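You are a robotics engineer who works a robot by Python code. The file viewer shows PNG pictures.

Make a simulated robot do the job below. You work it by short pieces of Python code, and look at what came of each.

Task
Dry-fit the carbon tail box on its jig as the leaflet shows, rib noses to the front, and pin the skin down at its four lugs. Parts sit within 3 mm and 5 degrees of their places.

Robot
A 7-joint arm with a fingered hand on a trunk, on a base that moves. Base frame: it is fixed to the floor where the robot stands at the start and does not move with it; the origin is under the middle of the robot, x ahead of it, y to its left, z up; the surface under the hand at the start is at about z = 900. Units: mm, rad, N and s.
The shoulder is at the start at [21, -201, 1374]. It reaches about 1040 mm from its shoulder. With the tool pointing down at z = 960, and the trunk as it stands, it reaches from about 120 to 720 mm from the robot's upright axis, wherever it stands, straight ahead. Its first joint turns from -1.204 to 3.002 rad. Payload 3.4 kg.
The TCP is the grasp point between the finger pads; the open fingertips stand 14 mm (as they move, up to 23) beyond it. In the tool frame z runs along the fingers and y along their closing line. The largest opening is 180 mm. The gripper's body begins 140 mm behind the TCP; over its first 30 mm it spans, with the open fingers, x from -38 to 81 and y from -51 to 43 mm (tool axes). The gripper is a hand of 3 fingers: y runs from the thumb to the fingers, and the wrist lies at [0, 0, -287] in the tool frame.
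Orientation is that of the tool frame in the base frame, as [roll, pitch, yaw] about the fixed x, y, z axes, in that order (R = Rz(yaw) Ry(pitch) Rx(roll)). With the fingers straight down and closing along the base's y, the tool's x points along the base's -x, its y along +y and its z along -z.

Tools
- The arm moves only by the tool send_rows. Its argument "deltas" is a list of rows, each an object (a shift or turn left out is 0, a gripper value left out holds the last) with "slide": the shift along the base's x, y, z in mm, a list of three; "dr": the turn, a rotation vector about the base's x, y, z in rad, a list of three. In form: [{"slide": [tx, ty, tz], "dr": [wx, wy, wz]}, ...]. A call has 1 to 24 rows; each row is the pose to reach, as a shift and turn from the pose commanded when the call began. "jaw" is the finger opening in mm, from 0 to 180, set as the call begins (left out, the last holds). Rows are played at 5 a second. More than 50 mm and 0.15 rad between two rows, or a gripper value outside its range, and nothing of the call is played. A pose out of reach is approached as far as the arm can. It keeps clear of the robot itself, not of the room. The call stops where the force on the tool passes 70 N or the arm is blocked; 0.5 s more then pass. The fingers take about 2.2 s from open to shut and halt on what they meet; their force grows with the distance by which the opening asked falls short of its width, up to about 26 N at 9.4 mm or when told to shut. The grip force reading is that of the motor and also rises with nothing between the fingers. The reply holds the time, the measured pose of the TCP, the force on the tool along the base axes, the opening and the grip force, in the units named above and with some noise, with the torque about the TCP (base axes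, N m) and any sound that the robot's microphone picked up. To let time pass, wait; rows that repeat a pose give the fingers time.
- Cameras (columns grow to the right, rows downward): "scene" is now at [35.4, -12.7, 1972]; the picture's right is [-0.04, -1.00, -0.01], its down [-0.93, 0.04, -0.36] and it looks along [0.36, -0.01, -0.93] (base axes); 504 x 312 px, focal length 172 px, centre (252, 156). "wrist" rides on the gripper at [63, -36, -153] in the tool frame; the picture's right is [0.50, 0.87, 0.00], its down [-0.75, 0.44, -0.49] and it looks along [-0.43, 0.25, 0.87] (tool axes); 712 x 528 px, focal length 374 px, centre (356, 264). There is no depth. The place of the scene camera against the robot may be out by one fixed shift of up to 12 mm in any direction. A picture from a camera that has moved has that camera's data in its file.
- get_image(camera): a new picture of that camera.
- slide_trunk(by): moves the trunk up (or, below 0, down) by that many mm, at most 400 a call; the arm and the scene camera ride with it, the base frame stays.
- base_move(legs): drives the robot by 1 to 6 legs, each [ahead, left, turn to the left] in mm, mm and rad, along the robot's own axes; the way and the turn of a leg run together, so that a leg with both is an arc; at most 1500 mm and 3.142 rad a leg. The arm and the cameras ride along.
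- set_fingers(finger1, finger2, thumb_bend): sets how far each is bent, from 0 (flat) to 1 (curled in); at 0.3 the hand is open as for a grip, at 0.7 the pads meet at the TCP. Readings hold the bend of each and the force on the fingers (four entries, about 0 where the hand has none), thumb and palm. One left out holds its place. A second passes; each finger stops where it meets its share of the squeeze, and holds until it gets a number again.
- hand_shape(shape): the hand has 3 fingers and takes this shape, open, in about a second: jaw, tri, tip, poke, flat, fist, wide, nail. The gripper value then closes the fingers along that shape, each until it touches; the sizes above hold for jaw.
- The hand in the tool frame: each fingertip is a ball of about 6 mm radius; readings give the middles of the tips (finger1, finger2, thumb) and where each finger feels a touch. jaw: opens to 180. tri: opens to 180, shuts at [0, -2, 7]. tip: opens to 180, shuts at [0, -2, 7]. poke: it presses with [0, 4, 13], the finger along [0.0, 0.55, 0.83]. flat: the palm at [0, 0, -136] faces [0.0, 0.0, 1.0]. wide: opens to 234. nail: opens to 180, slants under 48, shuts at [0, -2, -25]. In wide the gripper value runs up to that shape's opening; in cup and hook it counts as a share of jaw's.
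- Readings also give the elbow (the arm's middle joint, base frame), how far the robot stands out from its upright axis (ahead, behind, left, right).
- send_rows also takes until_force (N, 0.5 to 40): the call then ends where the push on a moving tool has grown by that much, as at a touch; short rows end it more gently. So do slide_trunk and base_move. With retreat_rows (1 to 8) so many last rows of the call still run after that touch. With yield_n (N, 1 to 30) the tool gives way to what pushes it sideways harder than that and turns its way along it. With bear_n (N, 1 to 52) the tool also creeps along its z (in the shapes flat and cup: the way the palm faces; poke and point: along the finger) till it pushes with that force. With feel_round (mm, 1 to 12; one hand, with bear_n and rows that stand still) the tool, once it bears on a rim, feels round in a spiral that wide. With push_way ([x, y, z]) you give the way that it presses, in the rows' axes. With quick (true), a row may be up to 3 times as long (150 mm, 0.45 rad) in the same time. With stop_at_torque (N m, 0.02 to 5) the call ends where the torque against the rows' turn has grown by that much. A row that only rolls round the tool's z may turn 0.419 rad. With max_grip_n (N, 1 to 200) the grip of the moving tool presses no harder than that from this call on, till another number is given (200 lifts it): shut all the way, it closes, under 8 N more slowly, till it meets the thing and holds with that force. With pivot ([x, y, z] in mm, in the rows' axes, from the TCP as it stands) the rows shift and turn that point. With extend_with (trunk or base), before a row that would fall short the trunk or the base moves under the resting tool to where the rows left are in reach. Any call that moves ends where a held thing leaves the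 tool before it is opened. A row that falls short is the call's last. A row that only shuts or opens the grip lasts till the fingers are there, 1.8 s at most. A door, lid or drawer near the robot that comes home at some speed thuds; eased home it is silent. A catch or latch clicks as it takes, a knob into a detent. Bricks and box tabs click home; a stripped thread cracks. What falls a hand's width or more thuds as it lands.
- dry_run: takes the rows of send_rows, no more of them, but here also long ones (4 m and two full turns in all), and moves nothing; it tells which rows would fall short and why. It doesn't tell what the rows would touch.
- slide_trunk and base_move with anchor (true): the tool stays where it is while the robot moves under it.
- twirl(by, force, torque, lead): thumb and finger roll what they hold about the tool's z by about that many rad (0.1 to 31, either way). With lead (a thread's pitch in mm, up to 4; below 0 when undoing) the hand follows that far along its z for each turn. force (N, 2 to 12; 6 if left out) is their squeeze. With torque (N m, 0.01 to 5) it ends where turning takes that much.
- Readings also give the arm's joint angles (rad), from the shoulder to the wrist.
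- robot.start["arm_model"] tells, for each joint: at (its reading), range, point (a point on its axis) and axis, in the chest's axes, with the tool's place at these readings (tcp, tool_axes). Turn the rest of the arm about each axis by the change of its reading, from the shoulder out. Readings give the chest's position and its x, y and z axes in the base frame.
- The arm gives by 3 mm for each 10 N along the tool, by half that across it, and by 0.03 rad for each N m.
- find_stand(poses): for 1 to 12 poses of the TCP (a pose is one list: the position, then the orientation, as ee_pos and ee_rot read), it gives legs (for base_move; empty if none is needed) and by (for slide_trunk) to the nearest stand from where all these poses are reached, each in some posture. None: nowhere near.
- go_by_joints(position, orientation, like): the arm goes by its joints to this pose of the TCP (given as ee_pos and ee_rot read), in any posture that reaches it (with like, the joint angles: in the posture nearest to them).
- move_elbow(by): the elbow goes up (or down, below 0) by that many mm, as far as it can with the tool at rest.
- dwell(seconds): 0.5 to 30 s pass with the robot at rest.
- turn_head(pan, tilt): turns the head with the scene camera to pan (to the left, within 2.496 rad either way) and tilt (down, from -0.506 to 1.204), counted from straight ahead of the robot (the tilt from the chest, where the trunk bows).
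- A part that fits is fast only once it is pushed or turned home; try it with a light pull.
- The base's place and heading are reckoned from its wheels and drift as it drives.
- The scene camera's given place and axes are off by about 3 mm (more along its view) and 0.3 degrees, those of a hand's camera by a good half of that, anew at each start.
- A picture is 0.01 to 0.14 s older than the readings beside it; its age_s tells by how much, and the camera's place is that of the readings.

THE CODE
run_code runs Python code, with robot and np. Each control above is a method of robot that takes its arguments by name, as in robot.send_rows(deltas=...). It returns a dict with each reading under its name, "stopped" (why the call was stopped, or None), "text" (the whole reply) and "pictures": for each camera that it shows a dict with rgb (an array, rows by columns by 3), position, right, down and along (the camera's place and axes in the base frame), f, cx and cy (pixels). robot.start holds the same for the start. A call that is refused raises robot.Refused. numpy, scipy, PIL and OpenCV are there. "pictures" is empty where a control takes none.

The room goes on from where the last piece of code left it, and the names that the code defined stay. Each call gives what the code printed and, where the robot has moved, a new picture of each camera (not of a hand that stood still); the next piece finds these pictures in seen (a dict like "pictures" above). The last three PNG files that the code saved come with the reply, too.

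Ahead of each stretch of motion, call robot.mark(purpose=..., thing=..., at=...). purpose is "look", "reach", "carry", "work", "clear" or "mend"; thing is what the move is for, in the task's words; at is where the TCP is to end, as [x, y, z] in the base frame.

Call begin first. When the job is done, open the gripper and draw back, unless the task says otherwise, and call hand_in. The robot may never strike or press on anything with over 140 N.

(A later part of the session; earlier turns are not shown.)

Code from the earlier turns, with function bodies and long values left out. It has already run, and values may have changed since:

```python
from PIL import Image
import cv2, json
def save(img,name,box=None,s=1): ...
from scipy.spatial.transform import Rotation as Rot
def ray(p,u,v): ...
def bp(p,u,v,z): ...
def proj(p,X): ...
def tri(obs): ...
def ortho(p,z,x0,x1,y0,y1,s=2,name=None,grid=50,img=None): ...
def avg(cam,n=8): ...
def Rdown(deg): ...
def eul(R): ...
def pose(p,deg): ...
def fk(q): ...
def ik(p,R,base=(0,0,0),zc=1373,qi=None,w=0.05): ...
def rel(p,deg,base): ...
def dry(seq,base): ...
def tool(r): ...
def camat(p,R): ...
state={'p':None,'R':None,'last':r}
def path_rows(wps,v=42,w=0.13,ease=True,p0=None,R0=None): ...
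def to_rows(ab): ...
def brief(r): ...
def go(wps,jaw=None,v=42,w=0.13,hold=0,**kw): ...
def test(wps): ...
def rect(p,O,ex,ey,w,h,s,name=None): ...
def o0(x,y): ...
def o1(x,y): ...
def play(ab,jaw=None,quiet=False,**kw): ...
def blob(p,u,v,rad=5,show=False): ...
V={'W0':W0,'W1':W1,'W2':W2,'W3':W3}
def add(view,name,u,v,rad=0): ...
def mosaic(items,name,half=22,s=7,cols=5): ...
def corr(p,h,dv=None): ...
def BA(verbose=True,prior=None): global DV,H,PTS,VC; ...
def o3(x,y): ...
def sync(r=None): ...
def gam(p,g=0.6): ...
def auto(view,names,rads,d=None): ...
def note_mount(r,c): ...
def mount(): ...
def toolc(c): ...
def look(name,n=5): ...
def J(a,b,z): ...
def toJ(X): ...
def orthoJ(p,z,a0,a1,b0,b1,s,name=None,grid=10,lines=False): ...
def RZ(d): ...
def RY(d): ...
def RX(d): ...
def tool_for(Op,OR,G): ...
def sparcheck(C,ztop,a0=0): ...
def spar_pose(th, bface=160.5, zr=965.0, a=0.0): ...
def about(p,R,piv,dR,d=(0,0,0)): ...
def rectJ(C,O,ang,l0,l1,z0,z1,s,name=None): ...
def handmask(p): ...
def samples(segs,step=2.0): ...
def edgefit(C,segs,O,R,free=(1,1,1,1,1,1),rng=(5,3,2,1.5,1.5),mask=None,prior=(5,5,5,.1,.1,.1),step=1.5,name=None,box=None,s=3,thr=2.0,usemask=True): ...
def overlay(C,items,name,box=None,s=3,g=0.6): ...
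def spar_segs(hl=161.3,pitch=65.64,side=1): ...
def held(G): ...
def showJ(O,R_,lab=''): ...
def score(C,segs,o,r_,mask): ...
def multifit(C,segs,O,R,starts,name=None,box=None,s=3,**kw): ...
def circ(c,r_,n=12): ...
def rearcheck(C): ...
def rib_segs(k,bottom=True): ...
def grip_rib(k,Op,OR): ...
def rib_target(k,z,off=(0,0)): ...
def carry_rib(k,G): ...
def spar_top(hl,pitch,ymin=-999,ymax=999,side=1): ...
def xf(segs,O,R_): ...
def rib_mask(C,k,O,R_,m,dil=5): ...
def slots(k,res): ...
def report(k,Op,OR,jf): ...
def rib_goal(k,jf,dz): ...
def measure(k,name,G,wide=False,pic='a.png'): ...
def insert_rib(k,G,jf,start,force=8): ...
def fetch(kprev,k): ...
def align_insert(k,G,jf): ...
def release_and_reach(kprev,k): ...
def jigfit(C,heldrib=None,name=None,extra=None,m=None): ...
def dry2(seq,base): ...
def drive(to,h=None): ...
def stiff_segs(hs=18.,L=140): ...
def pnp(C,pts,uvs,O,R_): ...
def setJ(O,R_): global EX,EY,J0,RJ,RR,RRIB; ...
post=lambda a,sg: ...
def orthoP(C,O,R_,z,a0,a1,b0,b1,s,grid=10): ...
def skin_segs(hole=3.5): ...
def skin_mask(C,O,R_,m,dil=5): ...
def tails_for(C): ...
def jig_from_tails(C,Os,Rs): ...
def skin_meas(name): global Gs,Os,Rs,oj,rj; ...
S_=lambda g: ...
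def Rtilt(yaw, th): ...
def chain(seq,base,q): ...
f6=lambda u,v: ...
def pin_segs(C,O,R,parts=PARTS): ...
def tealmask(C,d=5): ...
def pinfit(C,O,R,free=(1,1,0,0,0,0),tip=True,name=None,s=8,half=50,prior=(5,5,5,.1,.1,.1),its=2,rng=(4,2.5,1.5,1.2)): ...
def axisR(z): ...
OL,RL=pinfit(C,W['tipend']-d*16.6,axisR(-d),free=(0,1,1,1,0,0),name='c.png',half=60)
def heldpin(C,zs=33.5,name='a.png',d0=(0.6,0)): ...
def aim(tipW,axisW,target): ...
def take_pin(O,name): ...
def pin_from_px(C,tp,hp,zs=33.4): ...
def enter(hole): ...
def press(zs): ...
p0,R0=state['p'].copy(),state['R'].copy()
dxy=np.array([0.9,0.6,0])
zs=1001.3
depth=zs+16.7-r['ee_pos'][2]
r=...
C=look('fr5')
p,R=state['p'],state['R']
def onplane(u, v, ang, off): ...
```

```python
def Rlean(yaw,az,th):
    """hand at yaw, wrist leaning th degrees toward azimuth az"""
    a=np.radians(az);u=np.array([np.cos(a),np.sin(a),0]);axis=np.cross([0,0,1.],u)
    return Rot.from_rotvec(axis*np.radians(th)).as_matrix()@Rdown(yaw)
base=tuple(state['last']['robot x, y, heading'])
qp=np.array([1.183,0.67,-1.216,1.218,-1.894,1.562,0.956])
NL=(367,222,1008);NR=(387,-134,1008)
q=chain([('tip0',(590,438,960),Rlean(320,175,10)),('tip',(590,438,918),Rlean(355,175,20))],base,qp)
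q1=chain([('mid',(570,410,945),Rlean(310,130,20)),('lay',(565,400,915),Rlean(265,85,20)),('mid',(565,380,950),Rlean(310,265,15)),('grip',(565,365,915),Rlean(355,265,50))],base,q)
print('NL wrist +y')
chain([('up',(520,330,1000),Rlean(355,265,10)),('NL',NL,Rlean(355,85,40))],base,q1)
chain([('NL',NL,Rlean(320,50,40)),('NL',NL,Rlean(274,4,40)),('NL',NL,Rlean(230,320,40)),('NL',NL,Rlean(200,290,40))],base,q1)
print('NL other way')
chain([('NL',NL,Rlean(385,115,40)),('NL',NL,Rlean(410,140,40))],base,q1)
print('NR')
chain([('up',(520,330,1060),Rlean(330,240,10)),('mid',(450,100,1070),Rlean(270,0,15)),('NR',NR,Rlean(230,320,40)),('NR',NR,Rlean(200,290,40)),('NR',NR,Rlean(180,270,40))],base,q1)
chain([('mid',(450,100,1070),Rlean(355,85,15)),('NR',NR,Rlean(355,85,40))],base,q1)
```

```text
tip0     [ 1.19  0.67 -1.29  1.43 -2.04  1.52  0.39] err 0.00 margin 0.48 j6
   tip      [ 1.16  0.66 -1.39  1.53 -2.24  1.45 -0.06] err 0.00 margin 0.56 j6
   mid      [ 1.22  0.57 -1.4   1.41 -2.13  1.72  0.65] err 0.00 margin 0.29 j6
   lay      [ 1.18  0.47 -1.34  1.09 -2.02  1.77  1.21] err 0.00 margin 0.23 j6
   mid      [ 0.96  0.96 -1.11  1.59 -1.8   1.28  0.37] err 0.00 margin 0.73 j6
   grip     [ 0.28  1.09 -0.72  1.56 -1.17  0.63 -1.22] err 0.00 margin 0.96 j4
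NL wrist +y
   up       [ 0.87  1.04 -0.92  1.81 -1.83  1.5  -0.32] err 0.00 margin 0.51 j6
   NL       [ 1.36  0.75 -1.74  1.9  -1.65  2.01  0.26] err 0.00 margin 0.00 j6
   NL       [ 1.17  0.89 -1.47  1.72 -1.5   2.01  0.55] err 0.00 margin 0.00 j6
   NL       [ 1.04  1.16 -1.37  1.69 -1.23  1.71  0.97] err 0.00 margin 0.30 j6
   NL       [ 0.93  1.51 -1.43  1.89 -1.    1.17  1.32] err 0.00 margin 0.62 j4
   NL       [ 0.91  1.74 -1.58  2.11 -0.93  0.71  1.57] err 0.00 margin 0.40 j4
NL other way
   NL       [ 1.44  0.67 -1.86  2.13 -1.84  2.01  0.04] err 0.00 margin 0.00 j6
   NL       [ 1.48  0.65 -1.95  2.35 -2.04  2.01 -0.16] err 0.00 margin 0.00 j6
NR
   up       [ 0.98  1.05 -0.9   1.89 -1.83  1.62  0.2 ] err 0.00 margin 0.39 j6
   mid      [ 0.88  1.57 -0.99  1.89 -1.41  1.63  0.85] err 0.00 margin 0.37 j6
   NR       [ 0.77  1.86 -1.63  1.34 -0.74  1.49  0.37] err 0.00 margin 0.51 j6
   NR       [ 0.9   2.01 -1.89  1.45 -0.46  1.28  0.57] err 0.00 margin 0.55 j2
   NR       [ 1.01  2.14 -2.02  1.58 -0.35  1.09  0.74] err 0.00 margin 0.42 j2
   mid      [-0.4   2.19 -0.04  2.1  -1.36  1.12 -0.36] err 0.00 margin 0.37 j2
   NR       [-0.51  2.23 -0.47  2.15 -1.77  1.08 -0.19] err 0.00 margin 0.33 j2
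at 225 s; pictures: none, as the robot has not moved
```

```python
def pull_release():
    p0,R0=state['p'].copy(),state['R'].copy()
    r=play([(p0+[0,0,z],R0) for z in (5,10,13,13)])
    ok=r['contact_force'][2]<-2 and r['ee_pos'][2]<p0[2]+5;print('holds',ok)
    if not ok: return False
    p0=state['p'].copy()
    robot.mark(purpose='clear',thing='pin',at=[float(p0[0]),float(p0[1]),1030.])
    r=play([(p0-[0,0,2],R0),(p0-[0,0,2],R0),(p0+[0,0,3],R0),(p0+[0,0,20],R0)],jaw=32)
    state['p'],state['R']=tool(r)
    return True
Cn=corr(V['fr5'],H);NRh=bp(Cn,340+568/4,150+510/4,967.8);print('NR',NRh.round(1))
O1=bp(corr(V['p2h'],H),411,119.5,960.2)-[0,0,32]
O1,_=pinfit(corr(V['p2h'],H),O1,np.eye(3),tip=False);print(O1.round(1))
if pull_release():
    robot.mark(purpose='reach',thing='pin',at=[float(O1[0]),float(O1[1]),962.5])
    r=go([(np.array([492,-80,1040.]),Rdown(274)),(np.array([580,230,1040.]),Rdown(274)),(O1+[-6,-16,75],Rdown(274)),(O1+[0,0,58],Rdown(274))],v=46)
    C=look('p1h')
    O1,_=pinfit(C,O1,np.eye(3),tip=False,name='a.png',half=50,s=8,rng=(6,4,2.5,1.5));print(O1.round(1))
```

```text
NR [ 387.6 -133.5  967.8]
  fit n 58 med 0.44 d [-0.  0.  0.] [0. 0. 0.] sd [0.059 0.064]
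[625.  364.2 928.2]
t 226.5 p [ 475.5 -130.1 1001.8] yaw 274.06 z [-0.049  0.007 -0.999] F [-2.4, -0.2, -8.8] M [-0.03, 0.02, 0.01] open 16.8 gf 18.2 stop None
   q [1.005, 2.004, -1.489, 1.768, -1.403, 1.145, 0.194] tips [[10.1, 7.5, 6.1], [-10.9, 7.4, 6.4], [-0.2, -10.1, 5.4]] ff [16.7, 17.0, 0.0, 0.0, 14.8, 0.0] base [-24.4, 290.6, 0.531]
    ['touch: [[6.9, 5.5, 6.6], [-9.5, 6.3, 7.8], [-0.4, -7.7, 6.4]]', "joints allow a turn about the tool's z of: [2.793, -3.142]"]
holds True
t 227.9 p [ 474.7 -130.3 1025.5] yaw 274.06 z [-0.048  0.007 -0.999] F [0.4, 0.7, 0.2] M [0.02, 0.0, 0.0] open 31.8 gf 0.0 stop None
   q [1.004, 2.03, -1.44, 1.778, -1.386, 1.19, 0.185] tips [[19.1, 11.2, 6.7], [-19.0, 12.4, 6.6], [0.2, -21.7, 6.9]] ff [0.0, 0.1, 0.1, 0.0, 0.0, 0.0] base [-24.4, 290.6, 0.531]
    ["joints allow a turn about the tool's z of: [2.793, -3.142]"]
t 231.6 p [624.3 366.1 985.4] yaw 274.17 z [-0.001  0.003 -1.   ] F [1.1, -0.2, 0.4] M [-0.01, 0.0, 0.03] open 31.6 gf 0.1 stop None
   q [1.19, 0.794, -1.203, 1.325, -1.852, 1.587, 0.939] tips [[19.1, 11.2, 6.7], [-19.0, 12.4, 6.6], [0.2, -21.7, 6.9]] ff [0.0, 0.1, 0.0, 0.0, 0.1, 0.1] base [-24.3, 290.5, 0.531]
    ["joints allow a turn about the tool's z of: [2.094, -3.84]"]
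p1h tool [626.4 365.  986. ] yaw 274.09 [-0.002   0.0025 -1.    ]
  fit n 69 med 0.39 d [ 0.03 -0.    0.  ] [0. 0. 0.] sd [0.091 0.076]
[625.7 362.9 928.2]
at 232 s; pictures: scene, wrist, a.png
```

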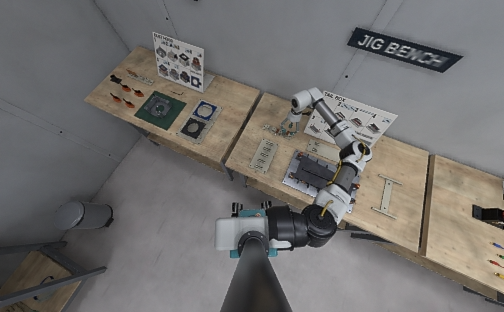

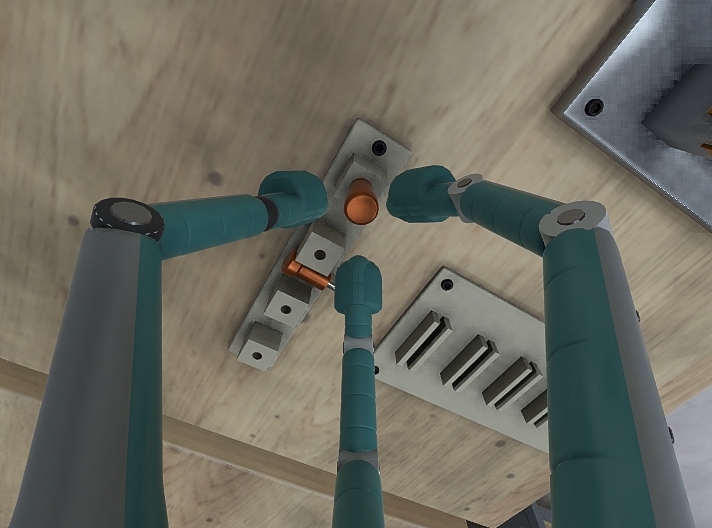

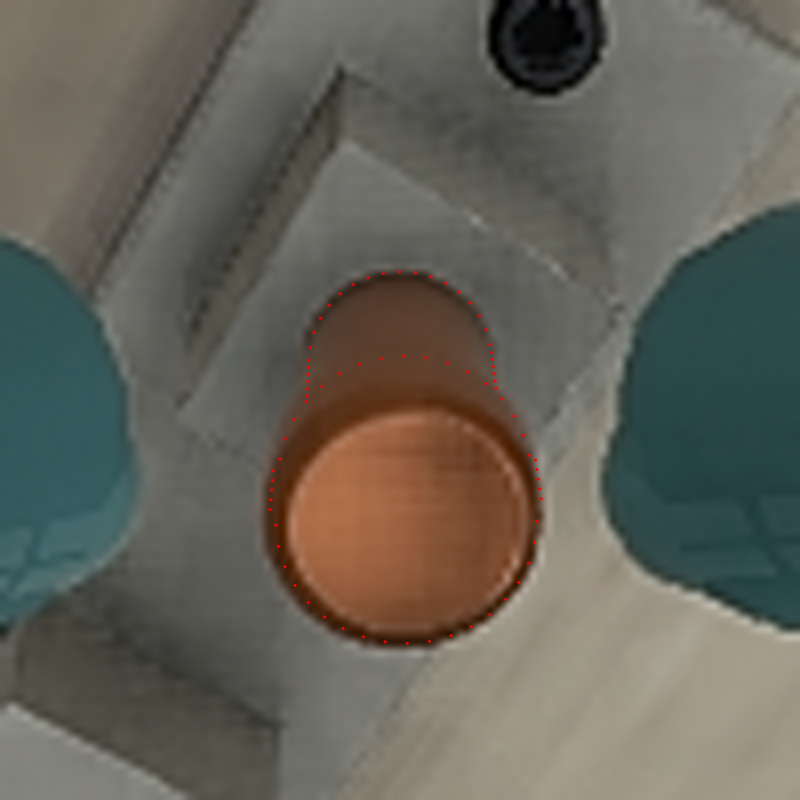

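```python
r=take_pin(O1,'p1')
if r is not None and r['gripper_force']>12 and r['opening']>14:
    C=look('p1c');p0=state['p'].copy()
    hov=np.array([387.3,-133.5,1034.])
    robot.mark(purpose='carry',thing='pin',at=[float(hov[0]),float(hov[1]),1001.])
    r=play([(p0+[0,0,z],Rdown(274)) for z in (4,11,20,34)])
    if r['opening']>12 and not r['stopped']:
        r=go([(p0+[-12,-20,75],Rdown(274)),(np.array([570,250,1066.]),Rdown(274)),(hov+[24,55,26],Rdown(274)),(hov,Rdown(274))],v=46)
    C=look('nr1')
    save(gam(C,0.6)['rgb'],'w.png',(316,160,396,260),10)
```

```text
t 232.8 p [624.5 362.6 963.2] yaw 274.17 z [-0.    -0.005 -1.   ] F [-1.4, -0.4, -0.5] M [0.0, 0.0, 0.01] open 31.6 gf 0.1 stop None
   q [1.162, 0.789, -1.215, 1.312, -1.869, 1.555, 0.935] tips [[19.1, 11.2, 6.7], [-19.0, 12.4, 6.6], [0.2, -21.7, 6.9]] ff [0.1, 0.0, 0.1, 0.0, 0.1, 0.0] base [-24.4, 290.5, 0.531]
    ["joints allow a turn about the tool's z of: [2.094, -3.84]"]
p1g tool [624.4 362.  962.5] yaw 274.07 [ 0.0013 -0.0055 -1.    ]
  fit n 75 med 0.39 d [0. 0. 0.] [0. 0. 0.] sd [0.066 0.078]
in tool [-0.2 -0.7  6.8]
t 234.2 p [624.3 363.3 962.3] yaw 274.0 z [-0.006  0.004 -1.   ] F [-0.3, 0.0, 0.0] M [-0.01, 0.0, 0.02] open 15.8 gf 12.8 stop None
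   q [1.159, 0.791, -1.211, 1.307, -1.862, 1.55, 0.929] tips [[11.6, 7.2, 7.4], [-11.2, 6.0, 5.6], [0.0, -10.8, 5.7]] ff [11.9, 11.2, 0.0, 0.0, 11.9, 0.0] base [-24.4, 290.5, 0.531]
    ['mean force: [-0.21, -0.1, 0.0]', 'touch: [[8.2, 4.6, 6.4], [-7.4, 5.4, 6.4], [-0.5, -8.1, 7.8]]', "joints allow a turn about the tool's z of: [2.094, -3.84]"]
p1c tool [623.9 362.9 961. ] yaw 274.1 [-0.006   0.0029 -1.    ]
t 235.6 p [625.2 363.  997. ] yaw 274.11 z [ 0.006  0.001 -1.   ] F [-0.1, 0.5, -1.2] M [0.0, 0.02, 0.02] open 16.2 gf 16.2 stop None
   q [1.203, 0.806, -1.197, 1.346, -1.85, 1.604, 0.948] tips [[11.1, 6.2, 5.6], [-10.2, 5.8, 6.1], [0.0, -10.8, 5.7]] ff [15.5, 14.4, 0.1, 0.0, 14.8, 0.1] base [-24.4, 290.5, 0.531]
    ['touch: [[7.3, 5.1, 6.9], [-7.4, 4.9, 6.1], [0.9, -7.9, 5.9]]', "joints allow a turn about the tool's z of: [2.094, -3.84]"]
t 240.0 p [ 388.6 -133.5 1035.3] yaw 274.11 z [ 0.006  0.001 -1.   ] F [-0.5, 0.3, 0.6] M [-0.01, 0.03, 0.02] open 16.1 gf 16.3 stop None
   q [1.096, 2.276, -1.559, 2.04, -1.454, 1.112, 0.201] tips [[11.1, 6.2, 5.6], [-10.2, 5.8, 6.1], [0.0, -10.8, 5.7]] ff [15.9, 14.0, 0.0, 0.1, 13.6, 0.0] base [-24.4, 290.5, 0.531]
    ['touch: [[7.8, 5.2, 6.9], [-7.1, 5.7, 6.9], [0.2, -8.0, 5.9]]', "joints allow a turn about the tool's z of: [2.793, -3.142]"]
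nr1 tool [ 388.8 -132.5 1035.5] yaw 274.12 [ 8.e-03 -1.e-04 -1.e+00]
at 240 s; pictures: scene, wrist, w.png
```

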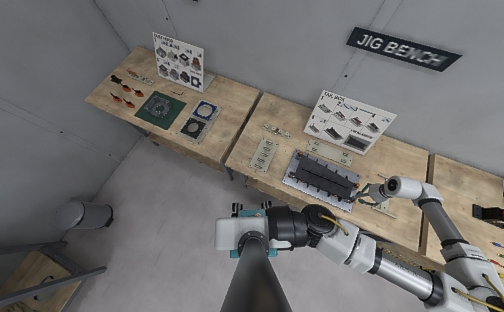

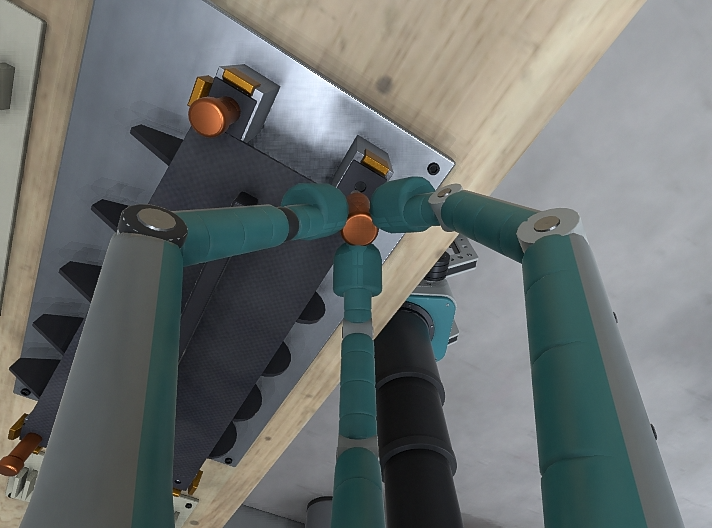

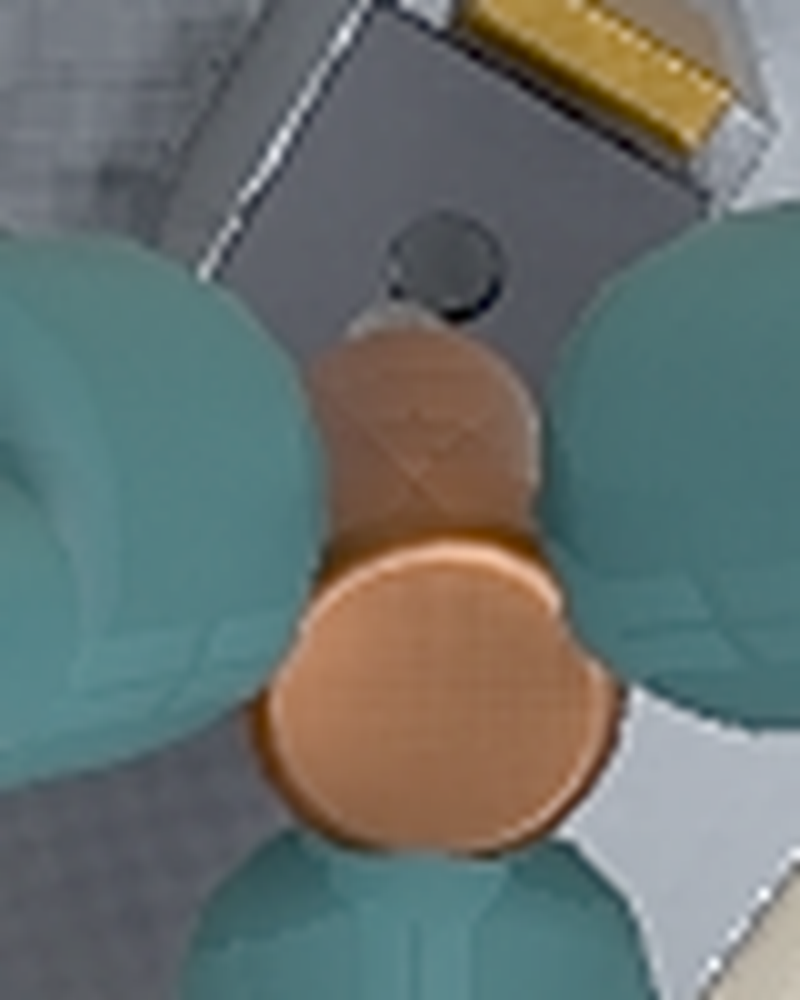

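```python
tipW,ax=pin_from_px(C,(355.8,194.9),(360.0,229.7),zs=33.8)
Gt=state['R'].T@(tipW-state['p']);Ga=state['R'].T@ax
hole=bp(C,360.7,186.7,968.);print('hole',hole.round(1))
p1,R1=aim(tipW,ax,hole+[0,0,4.5])
r=go([(p1+[0,0,6],R1),(p1,R1)],v=8,hold=1)
C=look('nr2')
save(gam(C,0.5)['rgb'],'b.png',(335,175,380,220),20)
print('tip pred',(state['p']+state['R']@Gt).round(1),proj(C,state['p']+state['R']@(Gt+2.5*Ga)),'hole px',proj(C,hole))
```

```text
tip [ 391.2 -133.   985. ] axis [-0.045 -0.019  0.999] tip in tool [ 0.7 -2.  50.5]
hole [ 388.  -133.4  968. ]
t 241.2 p [ 387.9 -131.5 1024.2] yaw 273.88 z [-0.038 -0.02  -0.999] F [0.1, -0.6, 0.0] M [-0.03, 0.0, 0.02] open 16.1 gf 15.5 stop None
   q [1.068, 2.225, -1.559, 2.019, -1.468, 1.129, 0.237] tips [[11.1, 6.2, 5.6], [-10.2, 5.8, 6.1], [0.0, -10.8, 5.7]] ff [15.9, 14.0, 0.0, 0.1, 13.6, 0.0] base [-24.4, 290.5, 0.531]
    ['touch: [[8.8, 4.8, 6.9], [-6.3, 5.5, 6.8], [-0.1, -8.0, 5.8]]', "joints allow a turn about the tool's z of: [2.793, -3.142]"]
nr2 tool [ 388.7 -133.1 1024.1] yaw 273.84 [-0.0374 -0.0197 -0.9991]
tip pred [ 388.8 -134.6  973.5] [355.81516002 194.88463269] hole px [355.31486327 192.64049235]
at 241 s; pictures: scene, wrist, b.png
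```

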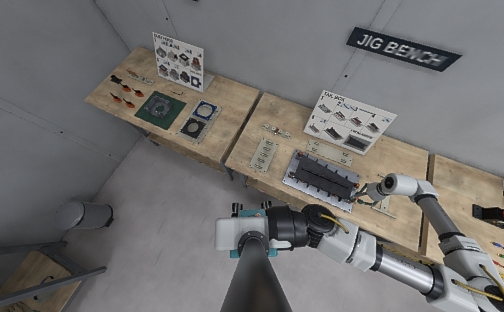

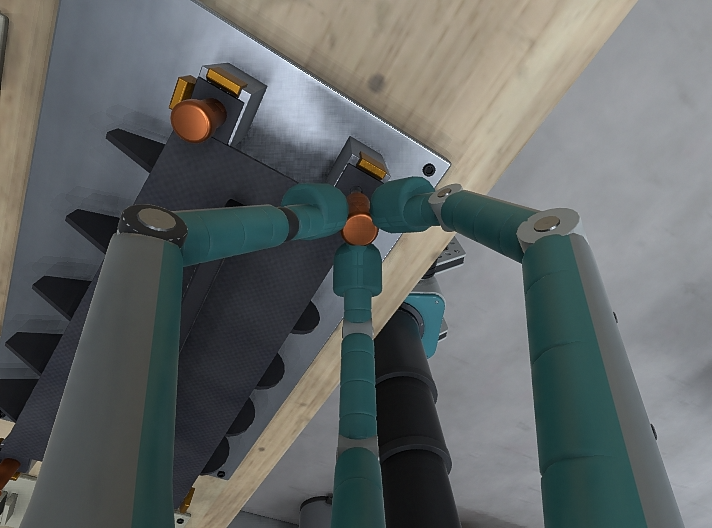

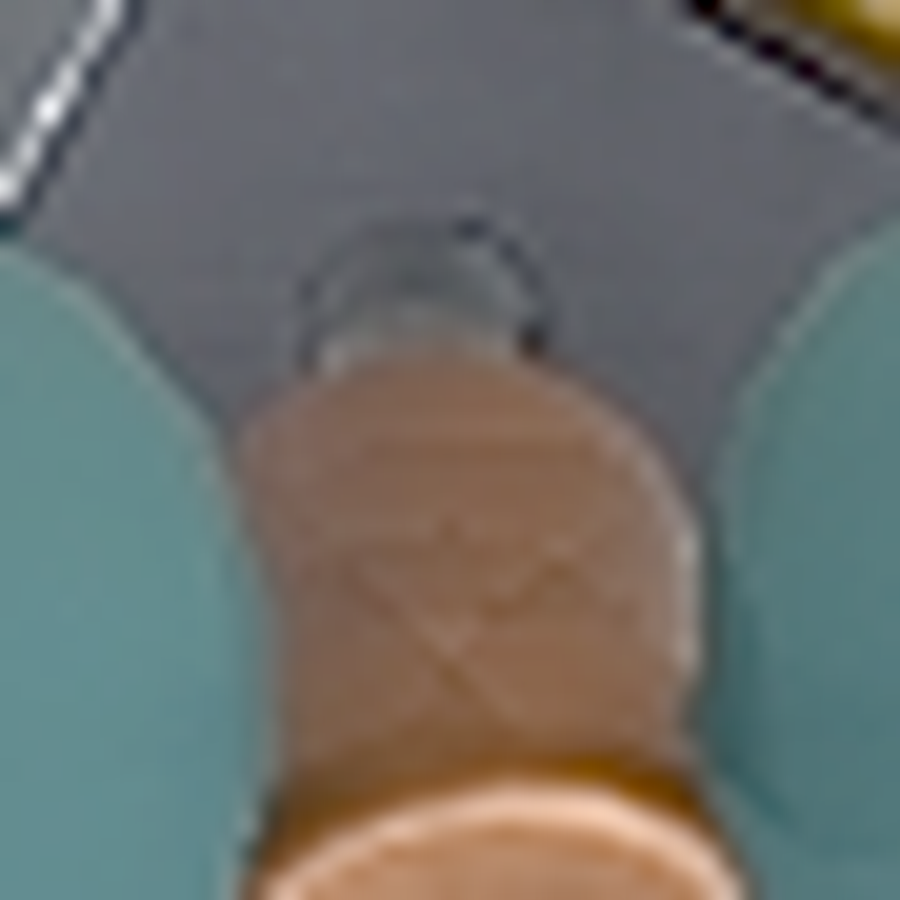

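```python
hole=bp(C,356.15,191.9,968.);tipW=state['p']+state['R']@Gt;e=hole-tipW;print(e.round(2))
p0,R0=state['p'].copy(),state['R'].copy();dxy=np.array([e[0],e[1],0])*0.6
zs=p0[2]+e[2]-16.7
r=play([(p0+dxy-[0,0,z],R0) for z in (2,4.5,7,10,13,16)],until_force=5)
depth=zs+16.7-r['ee_pos'][2];print(zs,depth)
if depth>4.5: r=press(zs)
C=look('nr3');save(gam(C,0.5)['rgb'],'b.png',(309,145,409,265),7)
```

```text
[-1.02  0.56 -5.54]
t 243.0 p [ 387.5 -132.7 1010.2] yaw 273.88 z [-0.038 -0.018 -0.999] F [1.1, -0.4, -2.6] M [-0.01, -0.03, 0.0] open 15.5 gf 14.1 stop stopped in row 6: the force on the tool changed by as much as was asked; the commanded pose now lies on the row's line, as far along as the tool got
   q [1.087, 2.208, -1.6, 2.012, -1.494, 1.108, 0.248] tips [[11.1, 6.2, 5.6], [-10.2, 5.8, 6.1], [-0.2, -12.3, 6.2]] ff [14.0, 12.2, 0.0, 0.0, 11.4, 0.0] base [-24.4, 290.5, 0.531]
    ['touch: [[8.5, 5.0, 5.9], [-7.7, 4.6, 7.3], [-0.2, -8.3, 7.2]]', "joints allow a turn about the tool's z of: [2.793, -3.142]", "stopped in row 6: the force on the tool changed by as much as was asked; the commanded pose now lies on the row's line, as far along as the tool got"]
1001.8175014723705 8.317501472370509
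t 244.9 p [ 387.  -132.5 1000.5] yaw 273.77 z [-0.034 -0.02  -0.999] F [0.7, -0.3, 12.8] M [0.01, -0.06, -0.02] open 17.2 gf 17.9 stop None
   q [1.084, 2.19, -1.628, 2.0, -1.506, 1.077, 0.253] tips [[11.1, 6.2, 5.6], [-10.2, 5.8, 6.1], [0.5, -11.4, 6.4]] ff [19.7, 17.8, 0.0, 0.0, 17.4, 0.1] base [-24.4, 290.5, 0.531]
    ['touch: [[8.0, 5.2, 5.2], [-6.6, 5.1, 6.2], [-0.6, -7.2, 6.3]]', "joints allow a turn about the tool's z of: [2.793, -3.142]", 'heard: snap']
nr3 tool [ 388.4 -132.6 1001.1] yaw 273.9 [-0.0333 -0.0198 -0.9992]
at 245 s; pictures: scene, wrist, b.png
```

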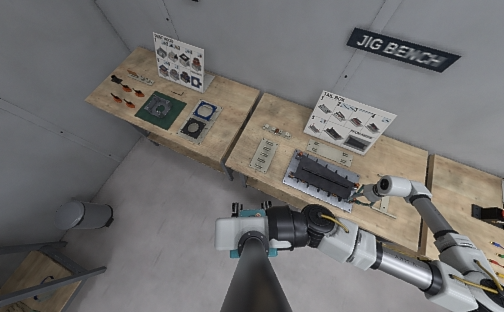

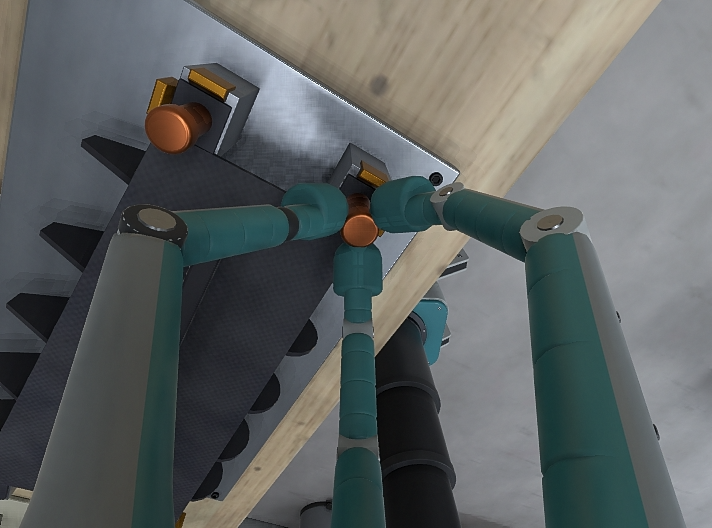

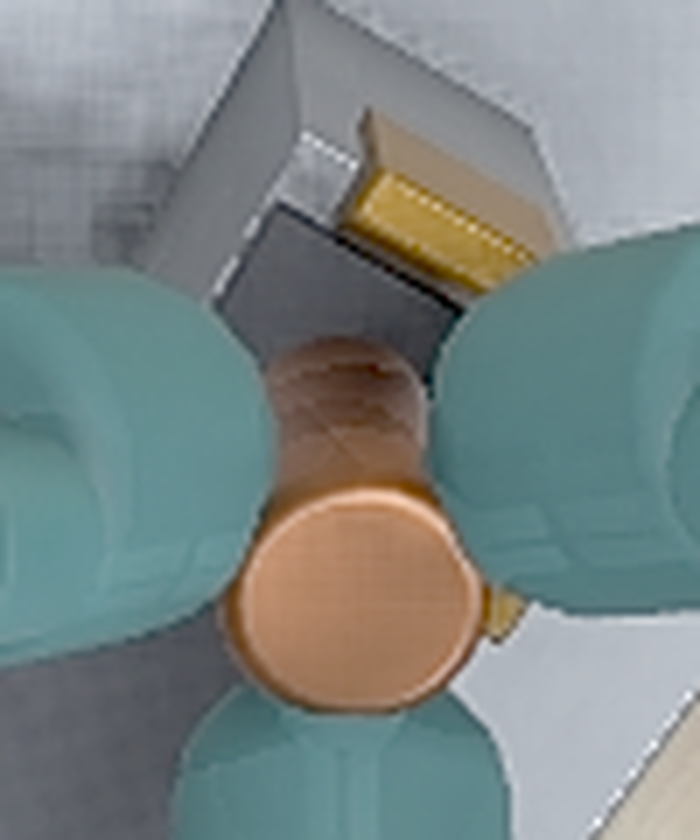

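```python
def orth(C,x0,x1,y0,y1,z,s=3):
    xs=np.arange(x1,x0,-1/s);ys=np.arange(y1,y0,-1/s);X,Y=np.meshgrid(xs,ys,indexing='ij')
    P=np.stack([X,Y,np.full_like(X,z)],-1);uv=proj(C,P).astype(np.float32)-0.5
    im=cv2.remap(gam(C,0.7)['rgb'],uv[...,0],uv[...,1],cv2.INTER_CUBIC)
    im=np.ascontiguousarray(im)
    for x in range(int(np.ceil(x0/50)*50),int(x1),50):
        cv2.line(im,(0,int((x1-x)*s)),(im.shape[1],int((x1-x)*s)),(255,255,0),1);cv2.putText(im,str(x),(2,int((x1-x)*s)-2),0,0.5,(255,0,0),1)
    for y in range(int(np.ceil(y0/50)*50),int(y1),50):
        cv2.line(im,(int((y1-y)*s),0),(int((y1-y)*s),im.shape[0]),(255,255,0),1);cv2.putText(im,str(y),(int((y1-y)*s)+2,12),0,0.5,(255,0,0),1)
    return im
Image.fromarray(orth(corr(V['fl1'],H),280,680,180,600,905,2.5)).save('a.png')
Image.fromarray(orth(corr(V['p1h'],H),380,700,200,600,905,2.5)).save('b.png')
obs=[]
for k in ('p3h','p3g','p2h','p1h','p1g'):
    Ck=corr(V[k],H)
    o_,r2=pinfit(Ck,OL,RL,free=(0,1,1,1,0,0));print(k,o_.round(1),r2[:,2].round(3))
    obs.append((Ck,o_,r2))
print(tri([(c_,*proj(c_,o_+12*r2[:,2])) for c_,o_,r2 in (obs[0],obs[1],obs[3],obs[4])]))
```

```text
fit n 98 med 0.3 d [ 0.  0. -0.] [0. 0. 0.] sd [0.059 0.073 0.004]
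p3h [603.4 437.  913. ] [ 0.996 -0.084  0.   ]
  fit n 93 med 0.36 d [ 0.  0. -0.] [0. 0. 0.] sd [0.061 0.055 0.004]
p3g [603.5 437.5 913. ] [ 0.996 -0.086  0.   ]
  fit n 78 med 0.5 d [ 0.    0.04 -0.03] [0.05 0.   0.  ] sd [0.127 0.096 0.007]
p2h [602.9 435.9 913. ] [ 0.99  -0.144  0.   ]
  fit n 59 med 0.19 d [ 0.    0.   -0.01] [-0.02  0.    0.  ] sd [0.103 0.098 0.007]
p1h [604.3 437.4 913. ] [ 1.    -0.023  0.   ]
  fit n 70 med 0.13 d [0. 0. 0.] [0.02 0.   0.  ] sd [0.066 0.087 0.005]
p1g [603.7 436.1 913. ] [ 1.    -0.021  0.   ]
(array([615.73252477, 436.30260928, 913.29151771]), [array([-0.8,  0. ]), array([-0.1, -0.6]), array([ 1.2, -0.3]), array([-0.5,  0.7])])
at 245 s; pictures: a.png, b.png
```

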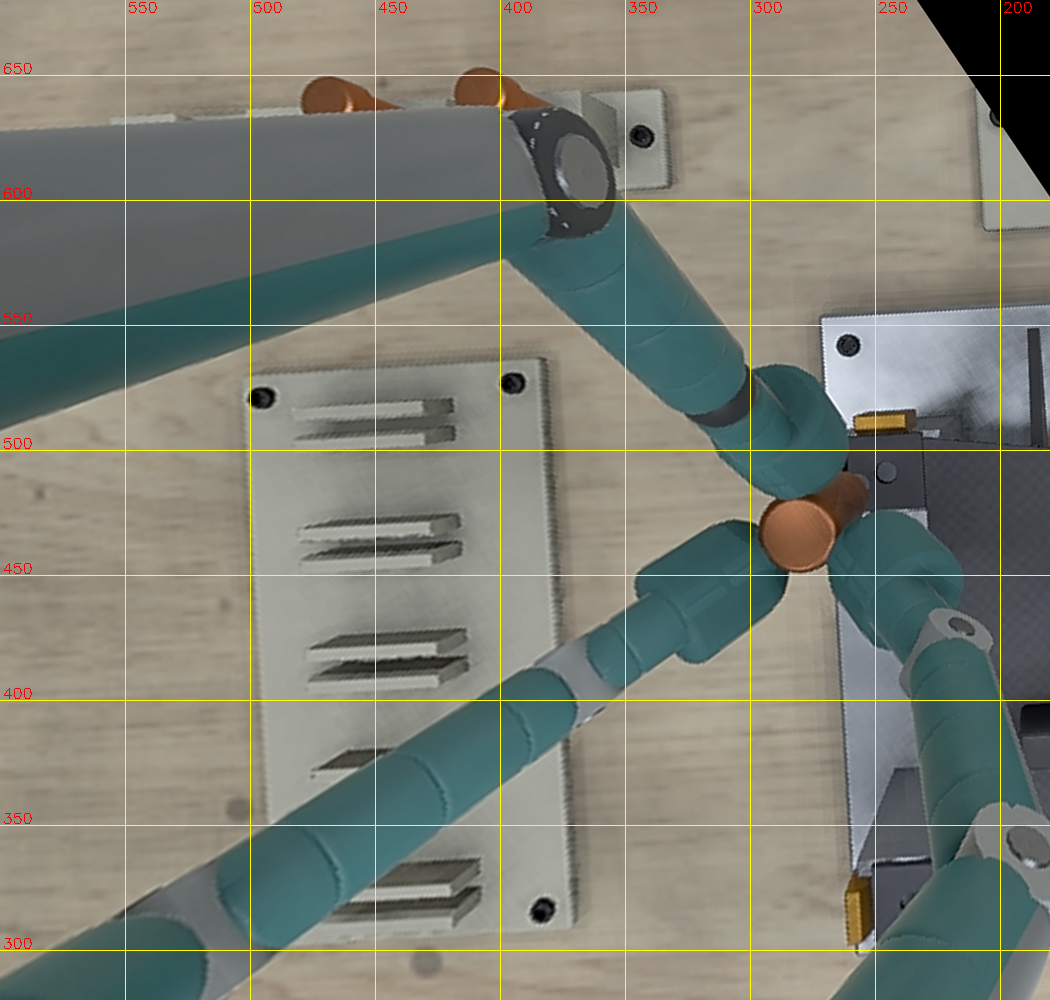

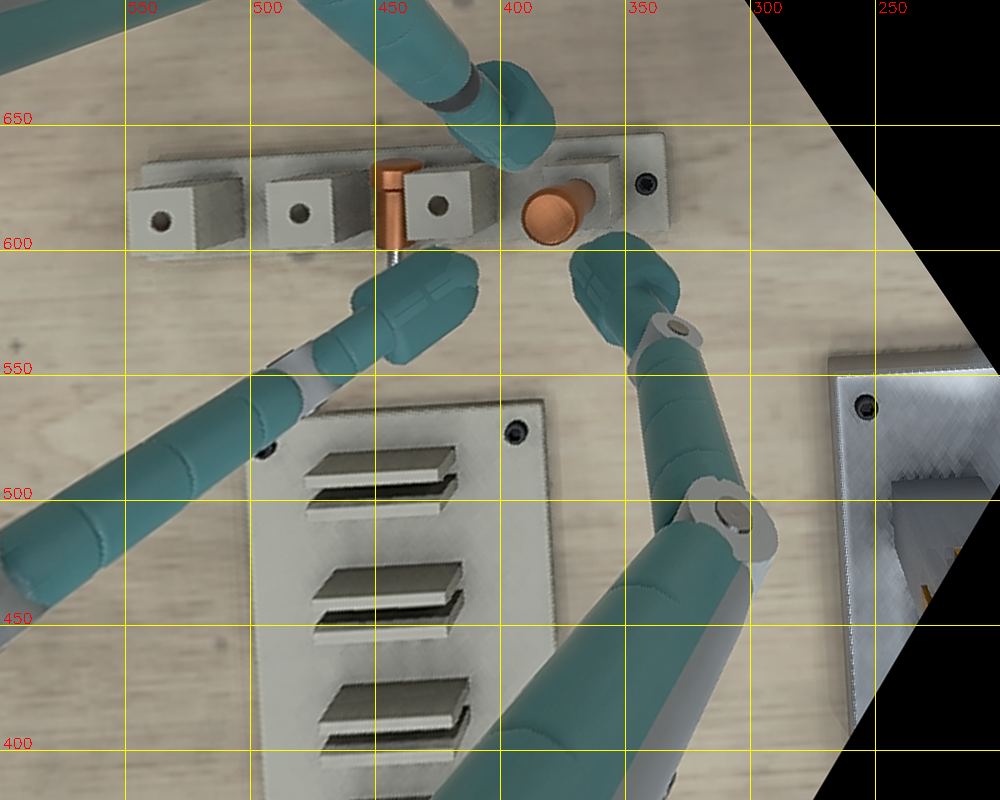

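```python
OL=np.array([603.4,436.9,912.6]);uL=np.array([0.995,-0.075,0.075]);uL/=np.linalg.norm(uL)
RG1=Rlean(265.7,175.7,5);print(RG1.round(3))
g1=OL-7.0*uL+[0,0,1.0]-RG1@np.array([0,4.2,6.5]);print(g1.round(1))
def pull_release2(jaw):
    p0,R0=state['p'].copy(),state['R'].copy()
    r=play([(p0+[0,0,z],R0) for z in (4,8,10.5,10.5)])
    ok=r['contact_force'][2]<-1.5 and r['ee_pos'][2]<p0[2]+5;print('holds',ok)
    if not ok: return False
    p0=state['p'].copy()
    robot.mark(purpose='clear',thing='pin',at=[float(p0[0]),float(p0[1]),1030.])
    r=play([(p0-[0,0,2],R0),(p0-[0,0,2],R0),(p0+[0,0,3],R0),(p0+[0,0,20],R0)],jaw=jaw)
    state['p'],state['R']=tool(r)
    return True
if pull_release2(30):
    robot.mark(purpose='reach',thing='pin',at=[float(x) for x in g1])
    r=go([(np.array([410,-85,1042.]),Rdown(274)),(np.array([540,250,1046.]),Rlean(270,176,2)),(g1+[-8,-25,70],RG1),(g1+[0,0,36],RG1)],v=46,jaw=26)
    C=look('l1')
    save(gam(C,0.7)['rgb'],'w.png',(256,100,456,300),5)
```

```text
[[-0.075 -0.993  0.087]
 [-0.997  0.075 -0.007]
 [ 0.    -0.087 -0.996]]
[600.  437.2 919.9]
t 245.9 p [ 388.3 -133.  1003.3] yaw 273.83 z [-0.038 -0.017 -0.999] F [-0.2, 2.0, -7.8] M [0.04, -0.03, -0.01] open 16.7 gf 18.0 stop None
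   q [1.08, 2.197, -1.62, 2.005, -1.499, 1.082, 0.248] tips [[10.6, 5.5, 6.1], [-10.2, 5.8, 6.1], [0.5, -11.4, 6.4]] ff [16.0, 15.5, 0.0, 0.0, 14.7, 0.1] base [-24.3, 290.5, 0.531]
    ['touch: [[7.8, 5.0, 6.2], [-7.4, 3.7, 5.8], [-0.5, -8.0, 5.3]]', "joints allow a turn about the tool's z of: [2.793, -3.142]"]
holds True
t 247.5 p [ 387.3 -132.  1027.7] yaw 273.83 z [-0.037 -0.019 -0.999] F [-0.6, 1.0, -0.4] M [-0.01, 0.04, 0.0] open 31.1 gf 0.1 stop None
   q [1.07, 2.231, -1.559, 2.021, -1.468, 1.131, 0.236] tips [[17.8, 9.3, 6.7], [-19.2, 11.3, 6.9], [0.1, -21.5, 6.5]] ff [0.0, 0.1, 0.0, 0.0, 0.0, 0.0] base [-24.4, 290.5, 0.531]
    ["joints allow a turn about the tool's z of: [2.793, -3.142]"]
t 251.8 p [601.6 436.5 954.9] yaw 265.81 z [ 0.083 -0.003 -0.997] F [0.1, -0.2, 0.4] M [-0.01, 0.0, 0.01] open 25.2 gf 0.1 stop None
   q [1.19, 0.658, -1.276, 1.332, -1.958, 1.522, 1.241] tips [[16.2, 9.3, 6.5], [-15.9, 8.2, 6.8], [0.0, -18.3, 7.1]] ff [0.0, 0.1, 0.0, 0.0, 0.1, 0.0] base [-24.3, 290.5, 0.531]
    ["joints allow a turn about the tool's z of: [1.745, -4.189]"]
l1 tool [601.5 436.9 953.9] yaw 265.86 [ 0.0839 -0.0033 -0.9965]
at 252 s; pictures: scene, wrist, w.png
```

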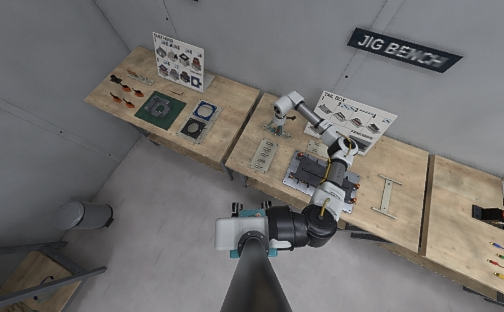

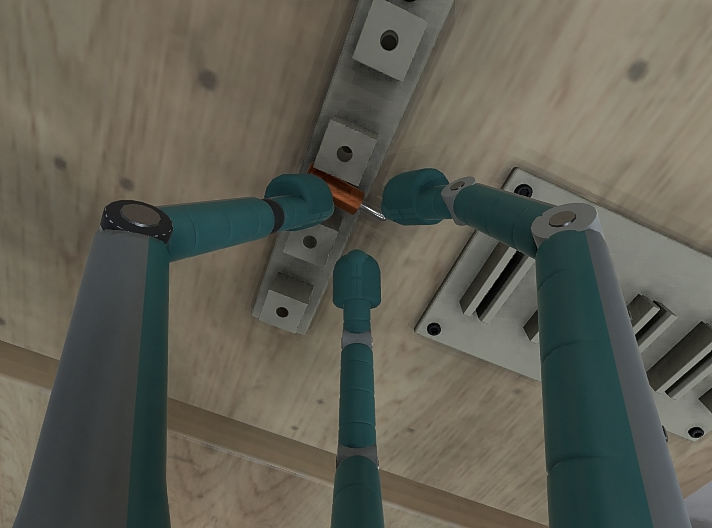

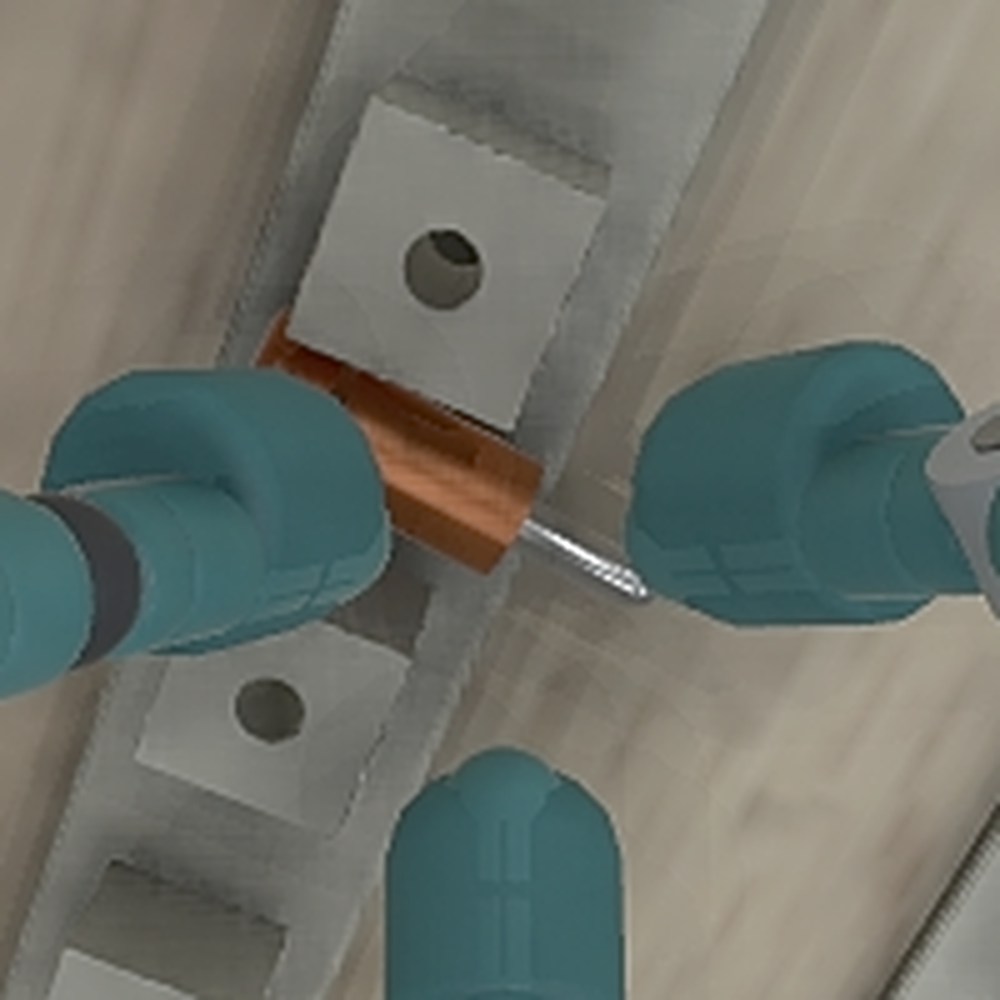

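```python
r=robot.set_fingers(thumb_bend=0.50);state['last']=r;brief(r);print(r['bend'])
C=look('l2')
o_,r2=pinfit(C,OL,axisR(uL),free=(0,1,1,1,0,0),name='a.png',half=70,s=7);print(o_.round(1),r2[:,2].round(3),axisR(uL).round(2))
```

```text
t 252.8 p [601.2 436.2 954.5] yaw 265.81 z [ 0.083 -0.003 -0.997] F [0.1, -0.1, -0.7] M [0.03, -0.03, 0.0] open 48.1 gf 0.0 stop None
   q [1.19, 0.658, -1.276, 1.333, -1.958, 1.52, 1.241] tips [[16.2, 9.3, 6.5], [-15.9, 8.2, 6.8], [0.0, -51.0, 8.0]] ff [0.0, 0.0, 0.0, 0.0, 0.0, 0.0] base [-24.4, 290.5, 0.531]
    ['mean force: [0.05, -0.07, -0.11]']
[0.64, 0.64, 0.5]
l2 tool [601.2 436.6 953.5] yaw 265.84 [ 0.0836 -0.0035 -0.9965]
  fit n 80 med 0.29 d [0.   0.04 0.  ] [0.09 0.   0.  ] sd [0.099 0.052 0.006]
[604.4 437.4 912.7] [ 0.997 -0.028  0.075] [[ 0.08  0.07  0.99]
 [ 0.    1.   -0.07]
 [-1.    0.01  0.07]]
at 253 s; pictures: scene, wrist, a.png
```

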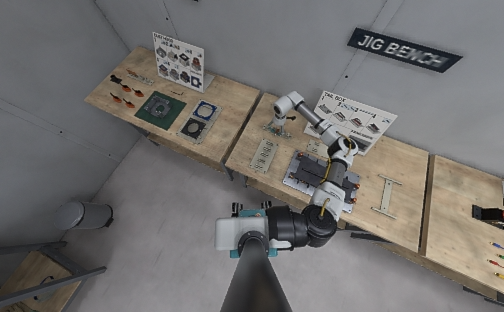

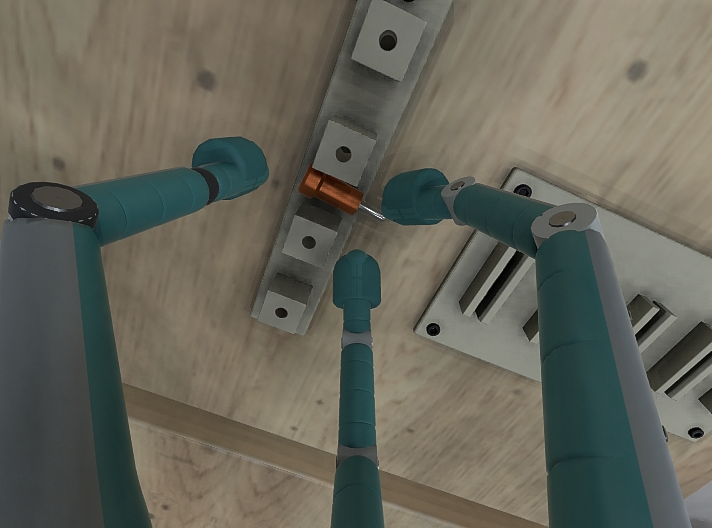

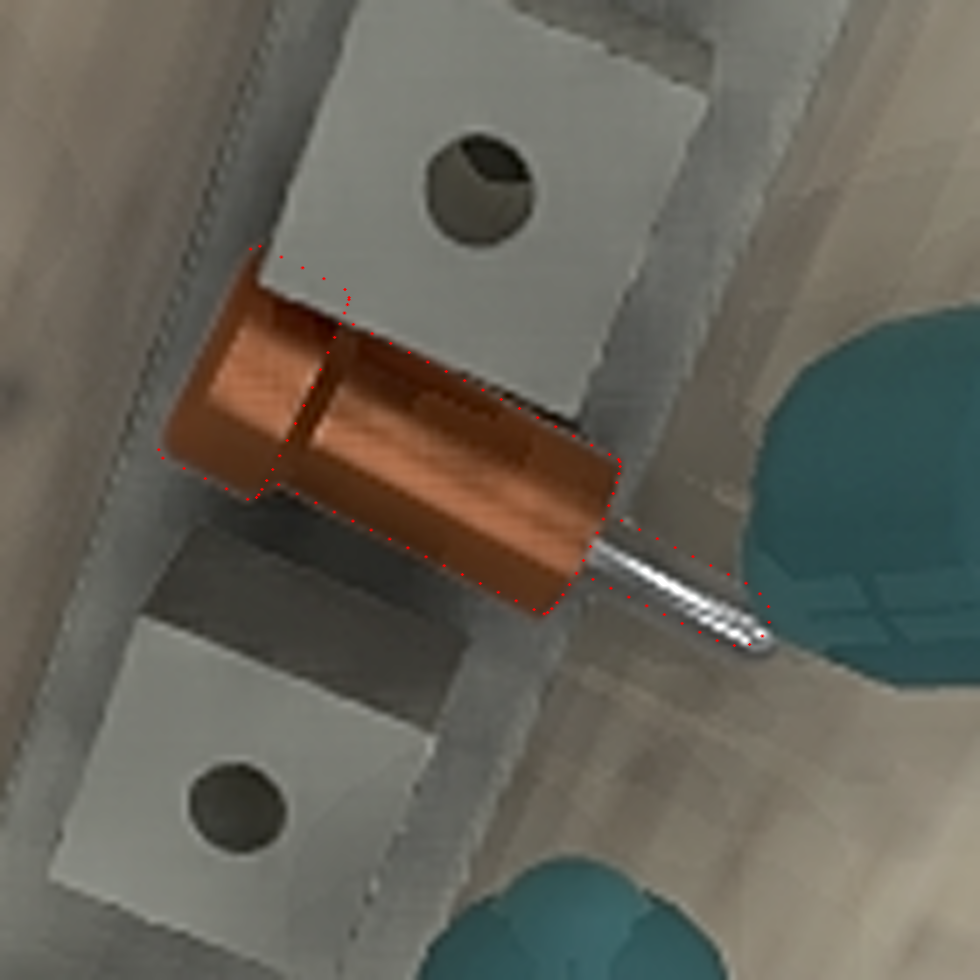

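```python
OL=o_.copy();uL=np.array([0.996,-0.048,0.075]);uL/=np.linalg.norm(uL)
RG1=Rlean(267.2,177.2,5)
g1=OL-7.0*uL+[0,0,0.8]-RG1@np.array([0,4.2,6.5]);print(g1.round(1))
p0=state['p'].copy()
r=play([(np.array([g1[0],g1[1],z]),RG1) for z in (948,941,934,928,923,g1[2]+0.5,g1[2])],until_force=4,max_grip_n=9)
C=look('l3')
o_,r2=pinfit(C,OL,axisR(uL),free=(0,1,1,1,0,0),name='a.png',half=80,s=6);print(o_.round(1),r2[:,2].round(3))
print('shoulder in tool',(state['R'].T@(o_-state['p'])).round(1),'head end',(state['R'].T@(o_+32*r2[:,2]-state['p'])).round(1))
C2=corr(V['l2'],H);print(tri([(C2,*proj(C2,OL+12*uL)),(C,*proj(C,o_+12*r2[:,2]))]))
```

```text
[601.  437.6 919.8]
t 254.8 p [600.6 436.9 921.1] yaw 266.84 z [ 0.087 -0.008 -0.996] F [-0.6, 0.4, 0.0] M [0.03, 0.0, -0.03] open 48.6 gf 0.1 stop None
   q [1.152, 0.639, -1.293, 1.297, -1.986, 1.471, 1.218] tips [[16.2, 9.3, 6.5], [-15.9, 8.2, 6.8], [0.0, -51.0, 8.0]] ff [0.0, 0.0, 0.0, 0.0, 0.0, 0.0] base [-24.4, 290.5, 0.531]
    ["joints allow a turn about the tool's z of: [1.92, -4.189]"]
l3 tool [599.2 436.6 920.4] yaw 266.85 [ 0.0872 -0.0088 -0.9962]
  fit n 98 med 0.29 d [ 0.   -0.02 -0.  ] [-0.05  0.    0.  ] sd [0.073 0.045 0.005]
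[603.3 436.4 912.6] [ 0.997 -0.024  0.075]
shoulder in tool [-0.1 -3.4  8.1] head end [ -1.  -35.4   8.5]
(array([615.52851608, 441.02025647, 900.49731619]), [array([0.9, 0.4]), array([-1. , -0.5])])
at 255 s; pictures: scene, wrist, a.png
```

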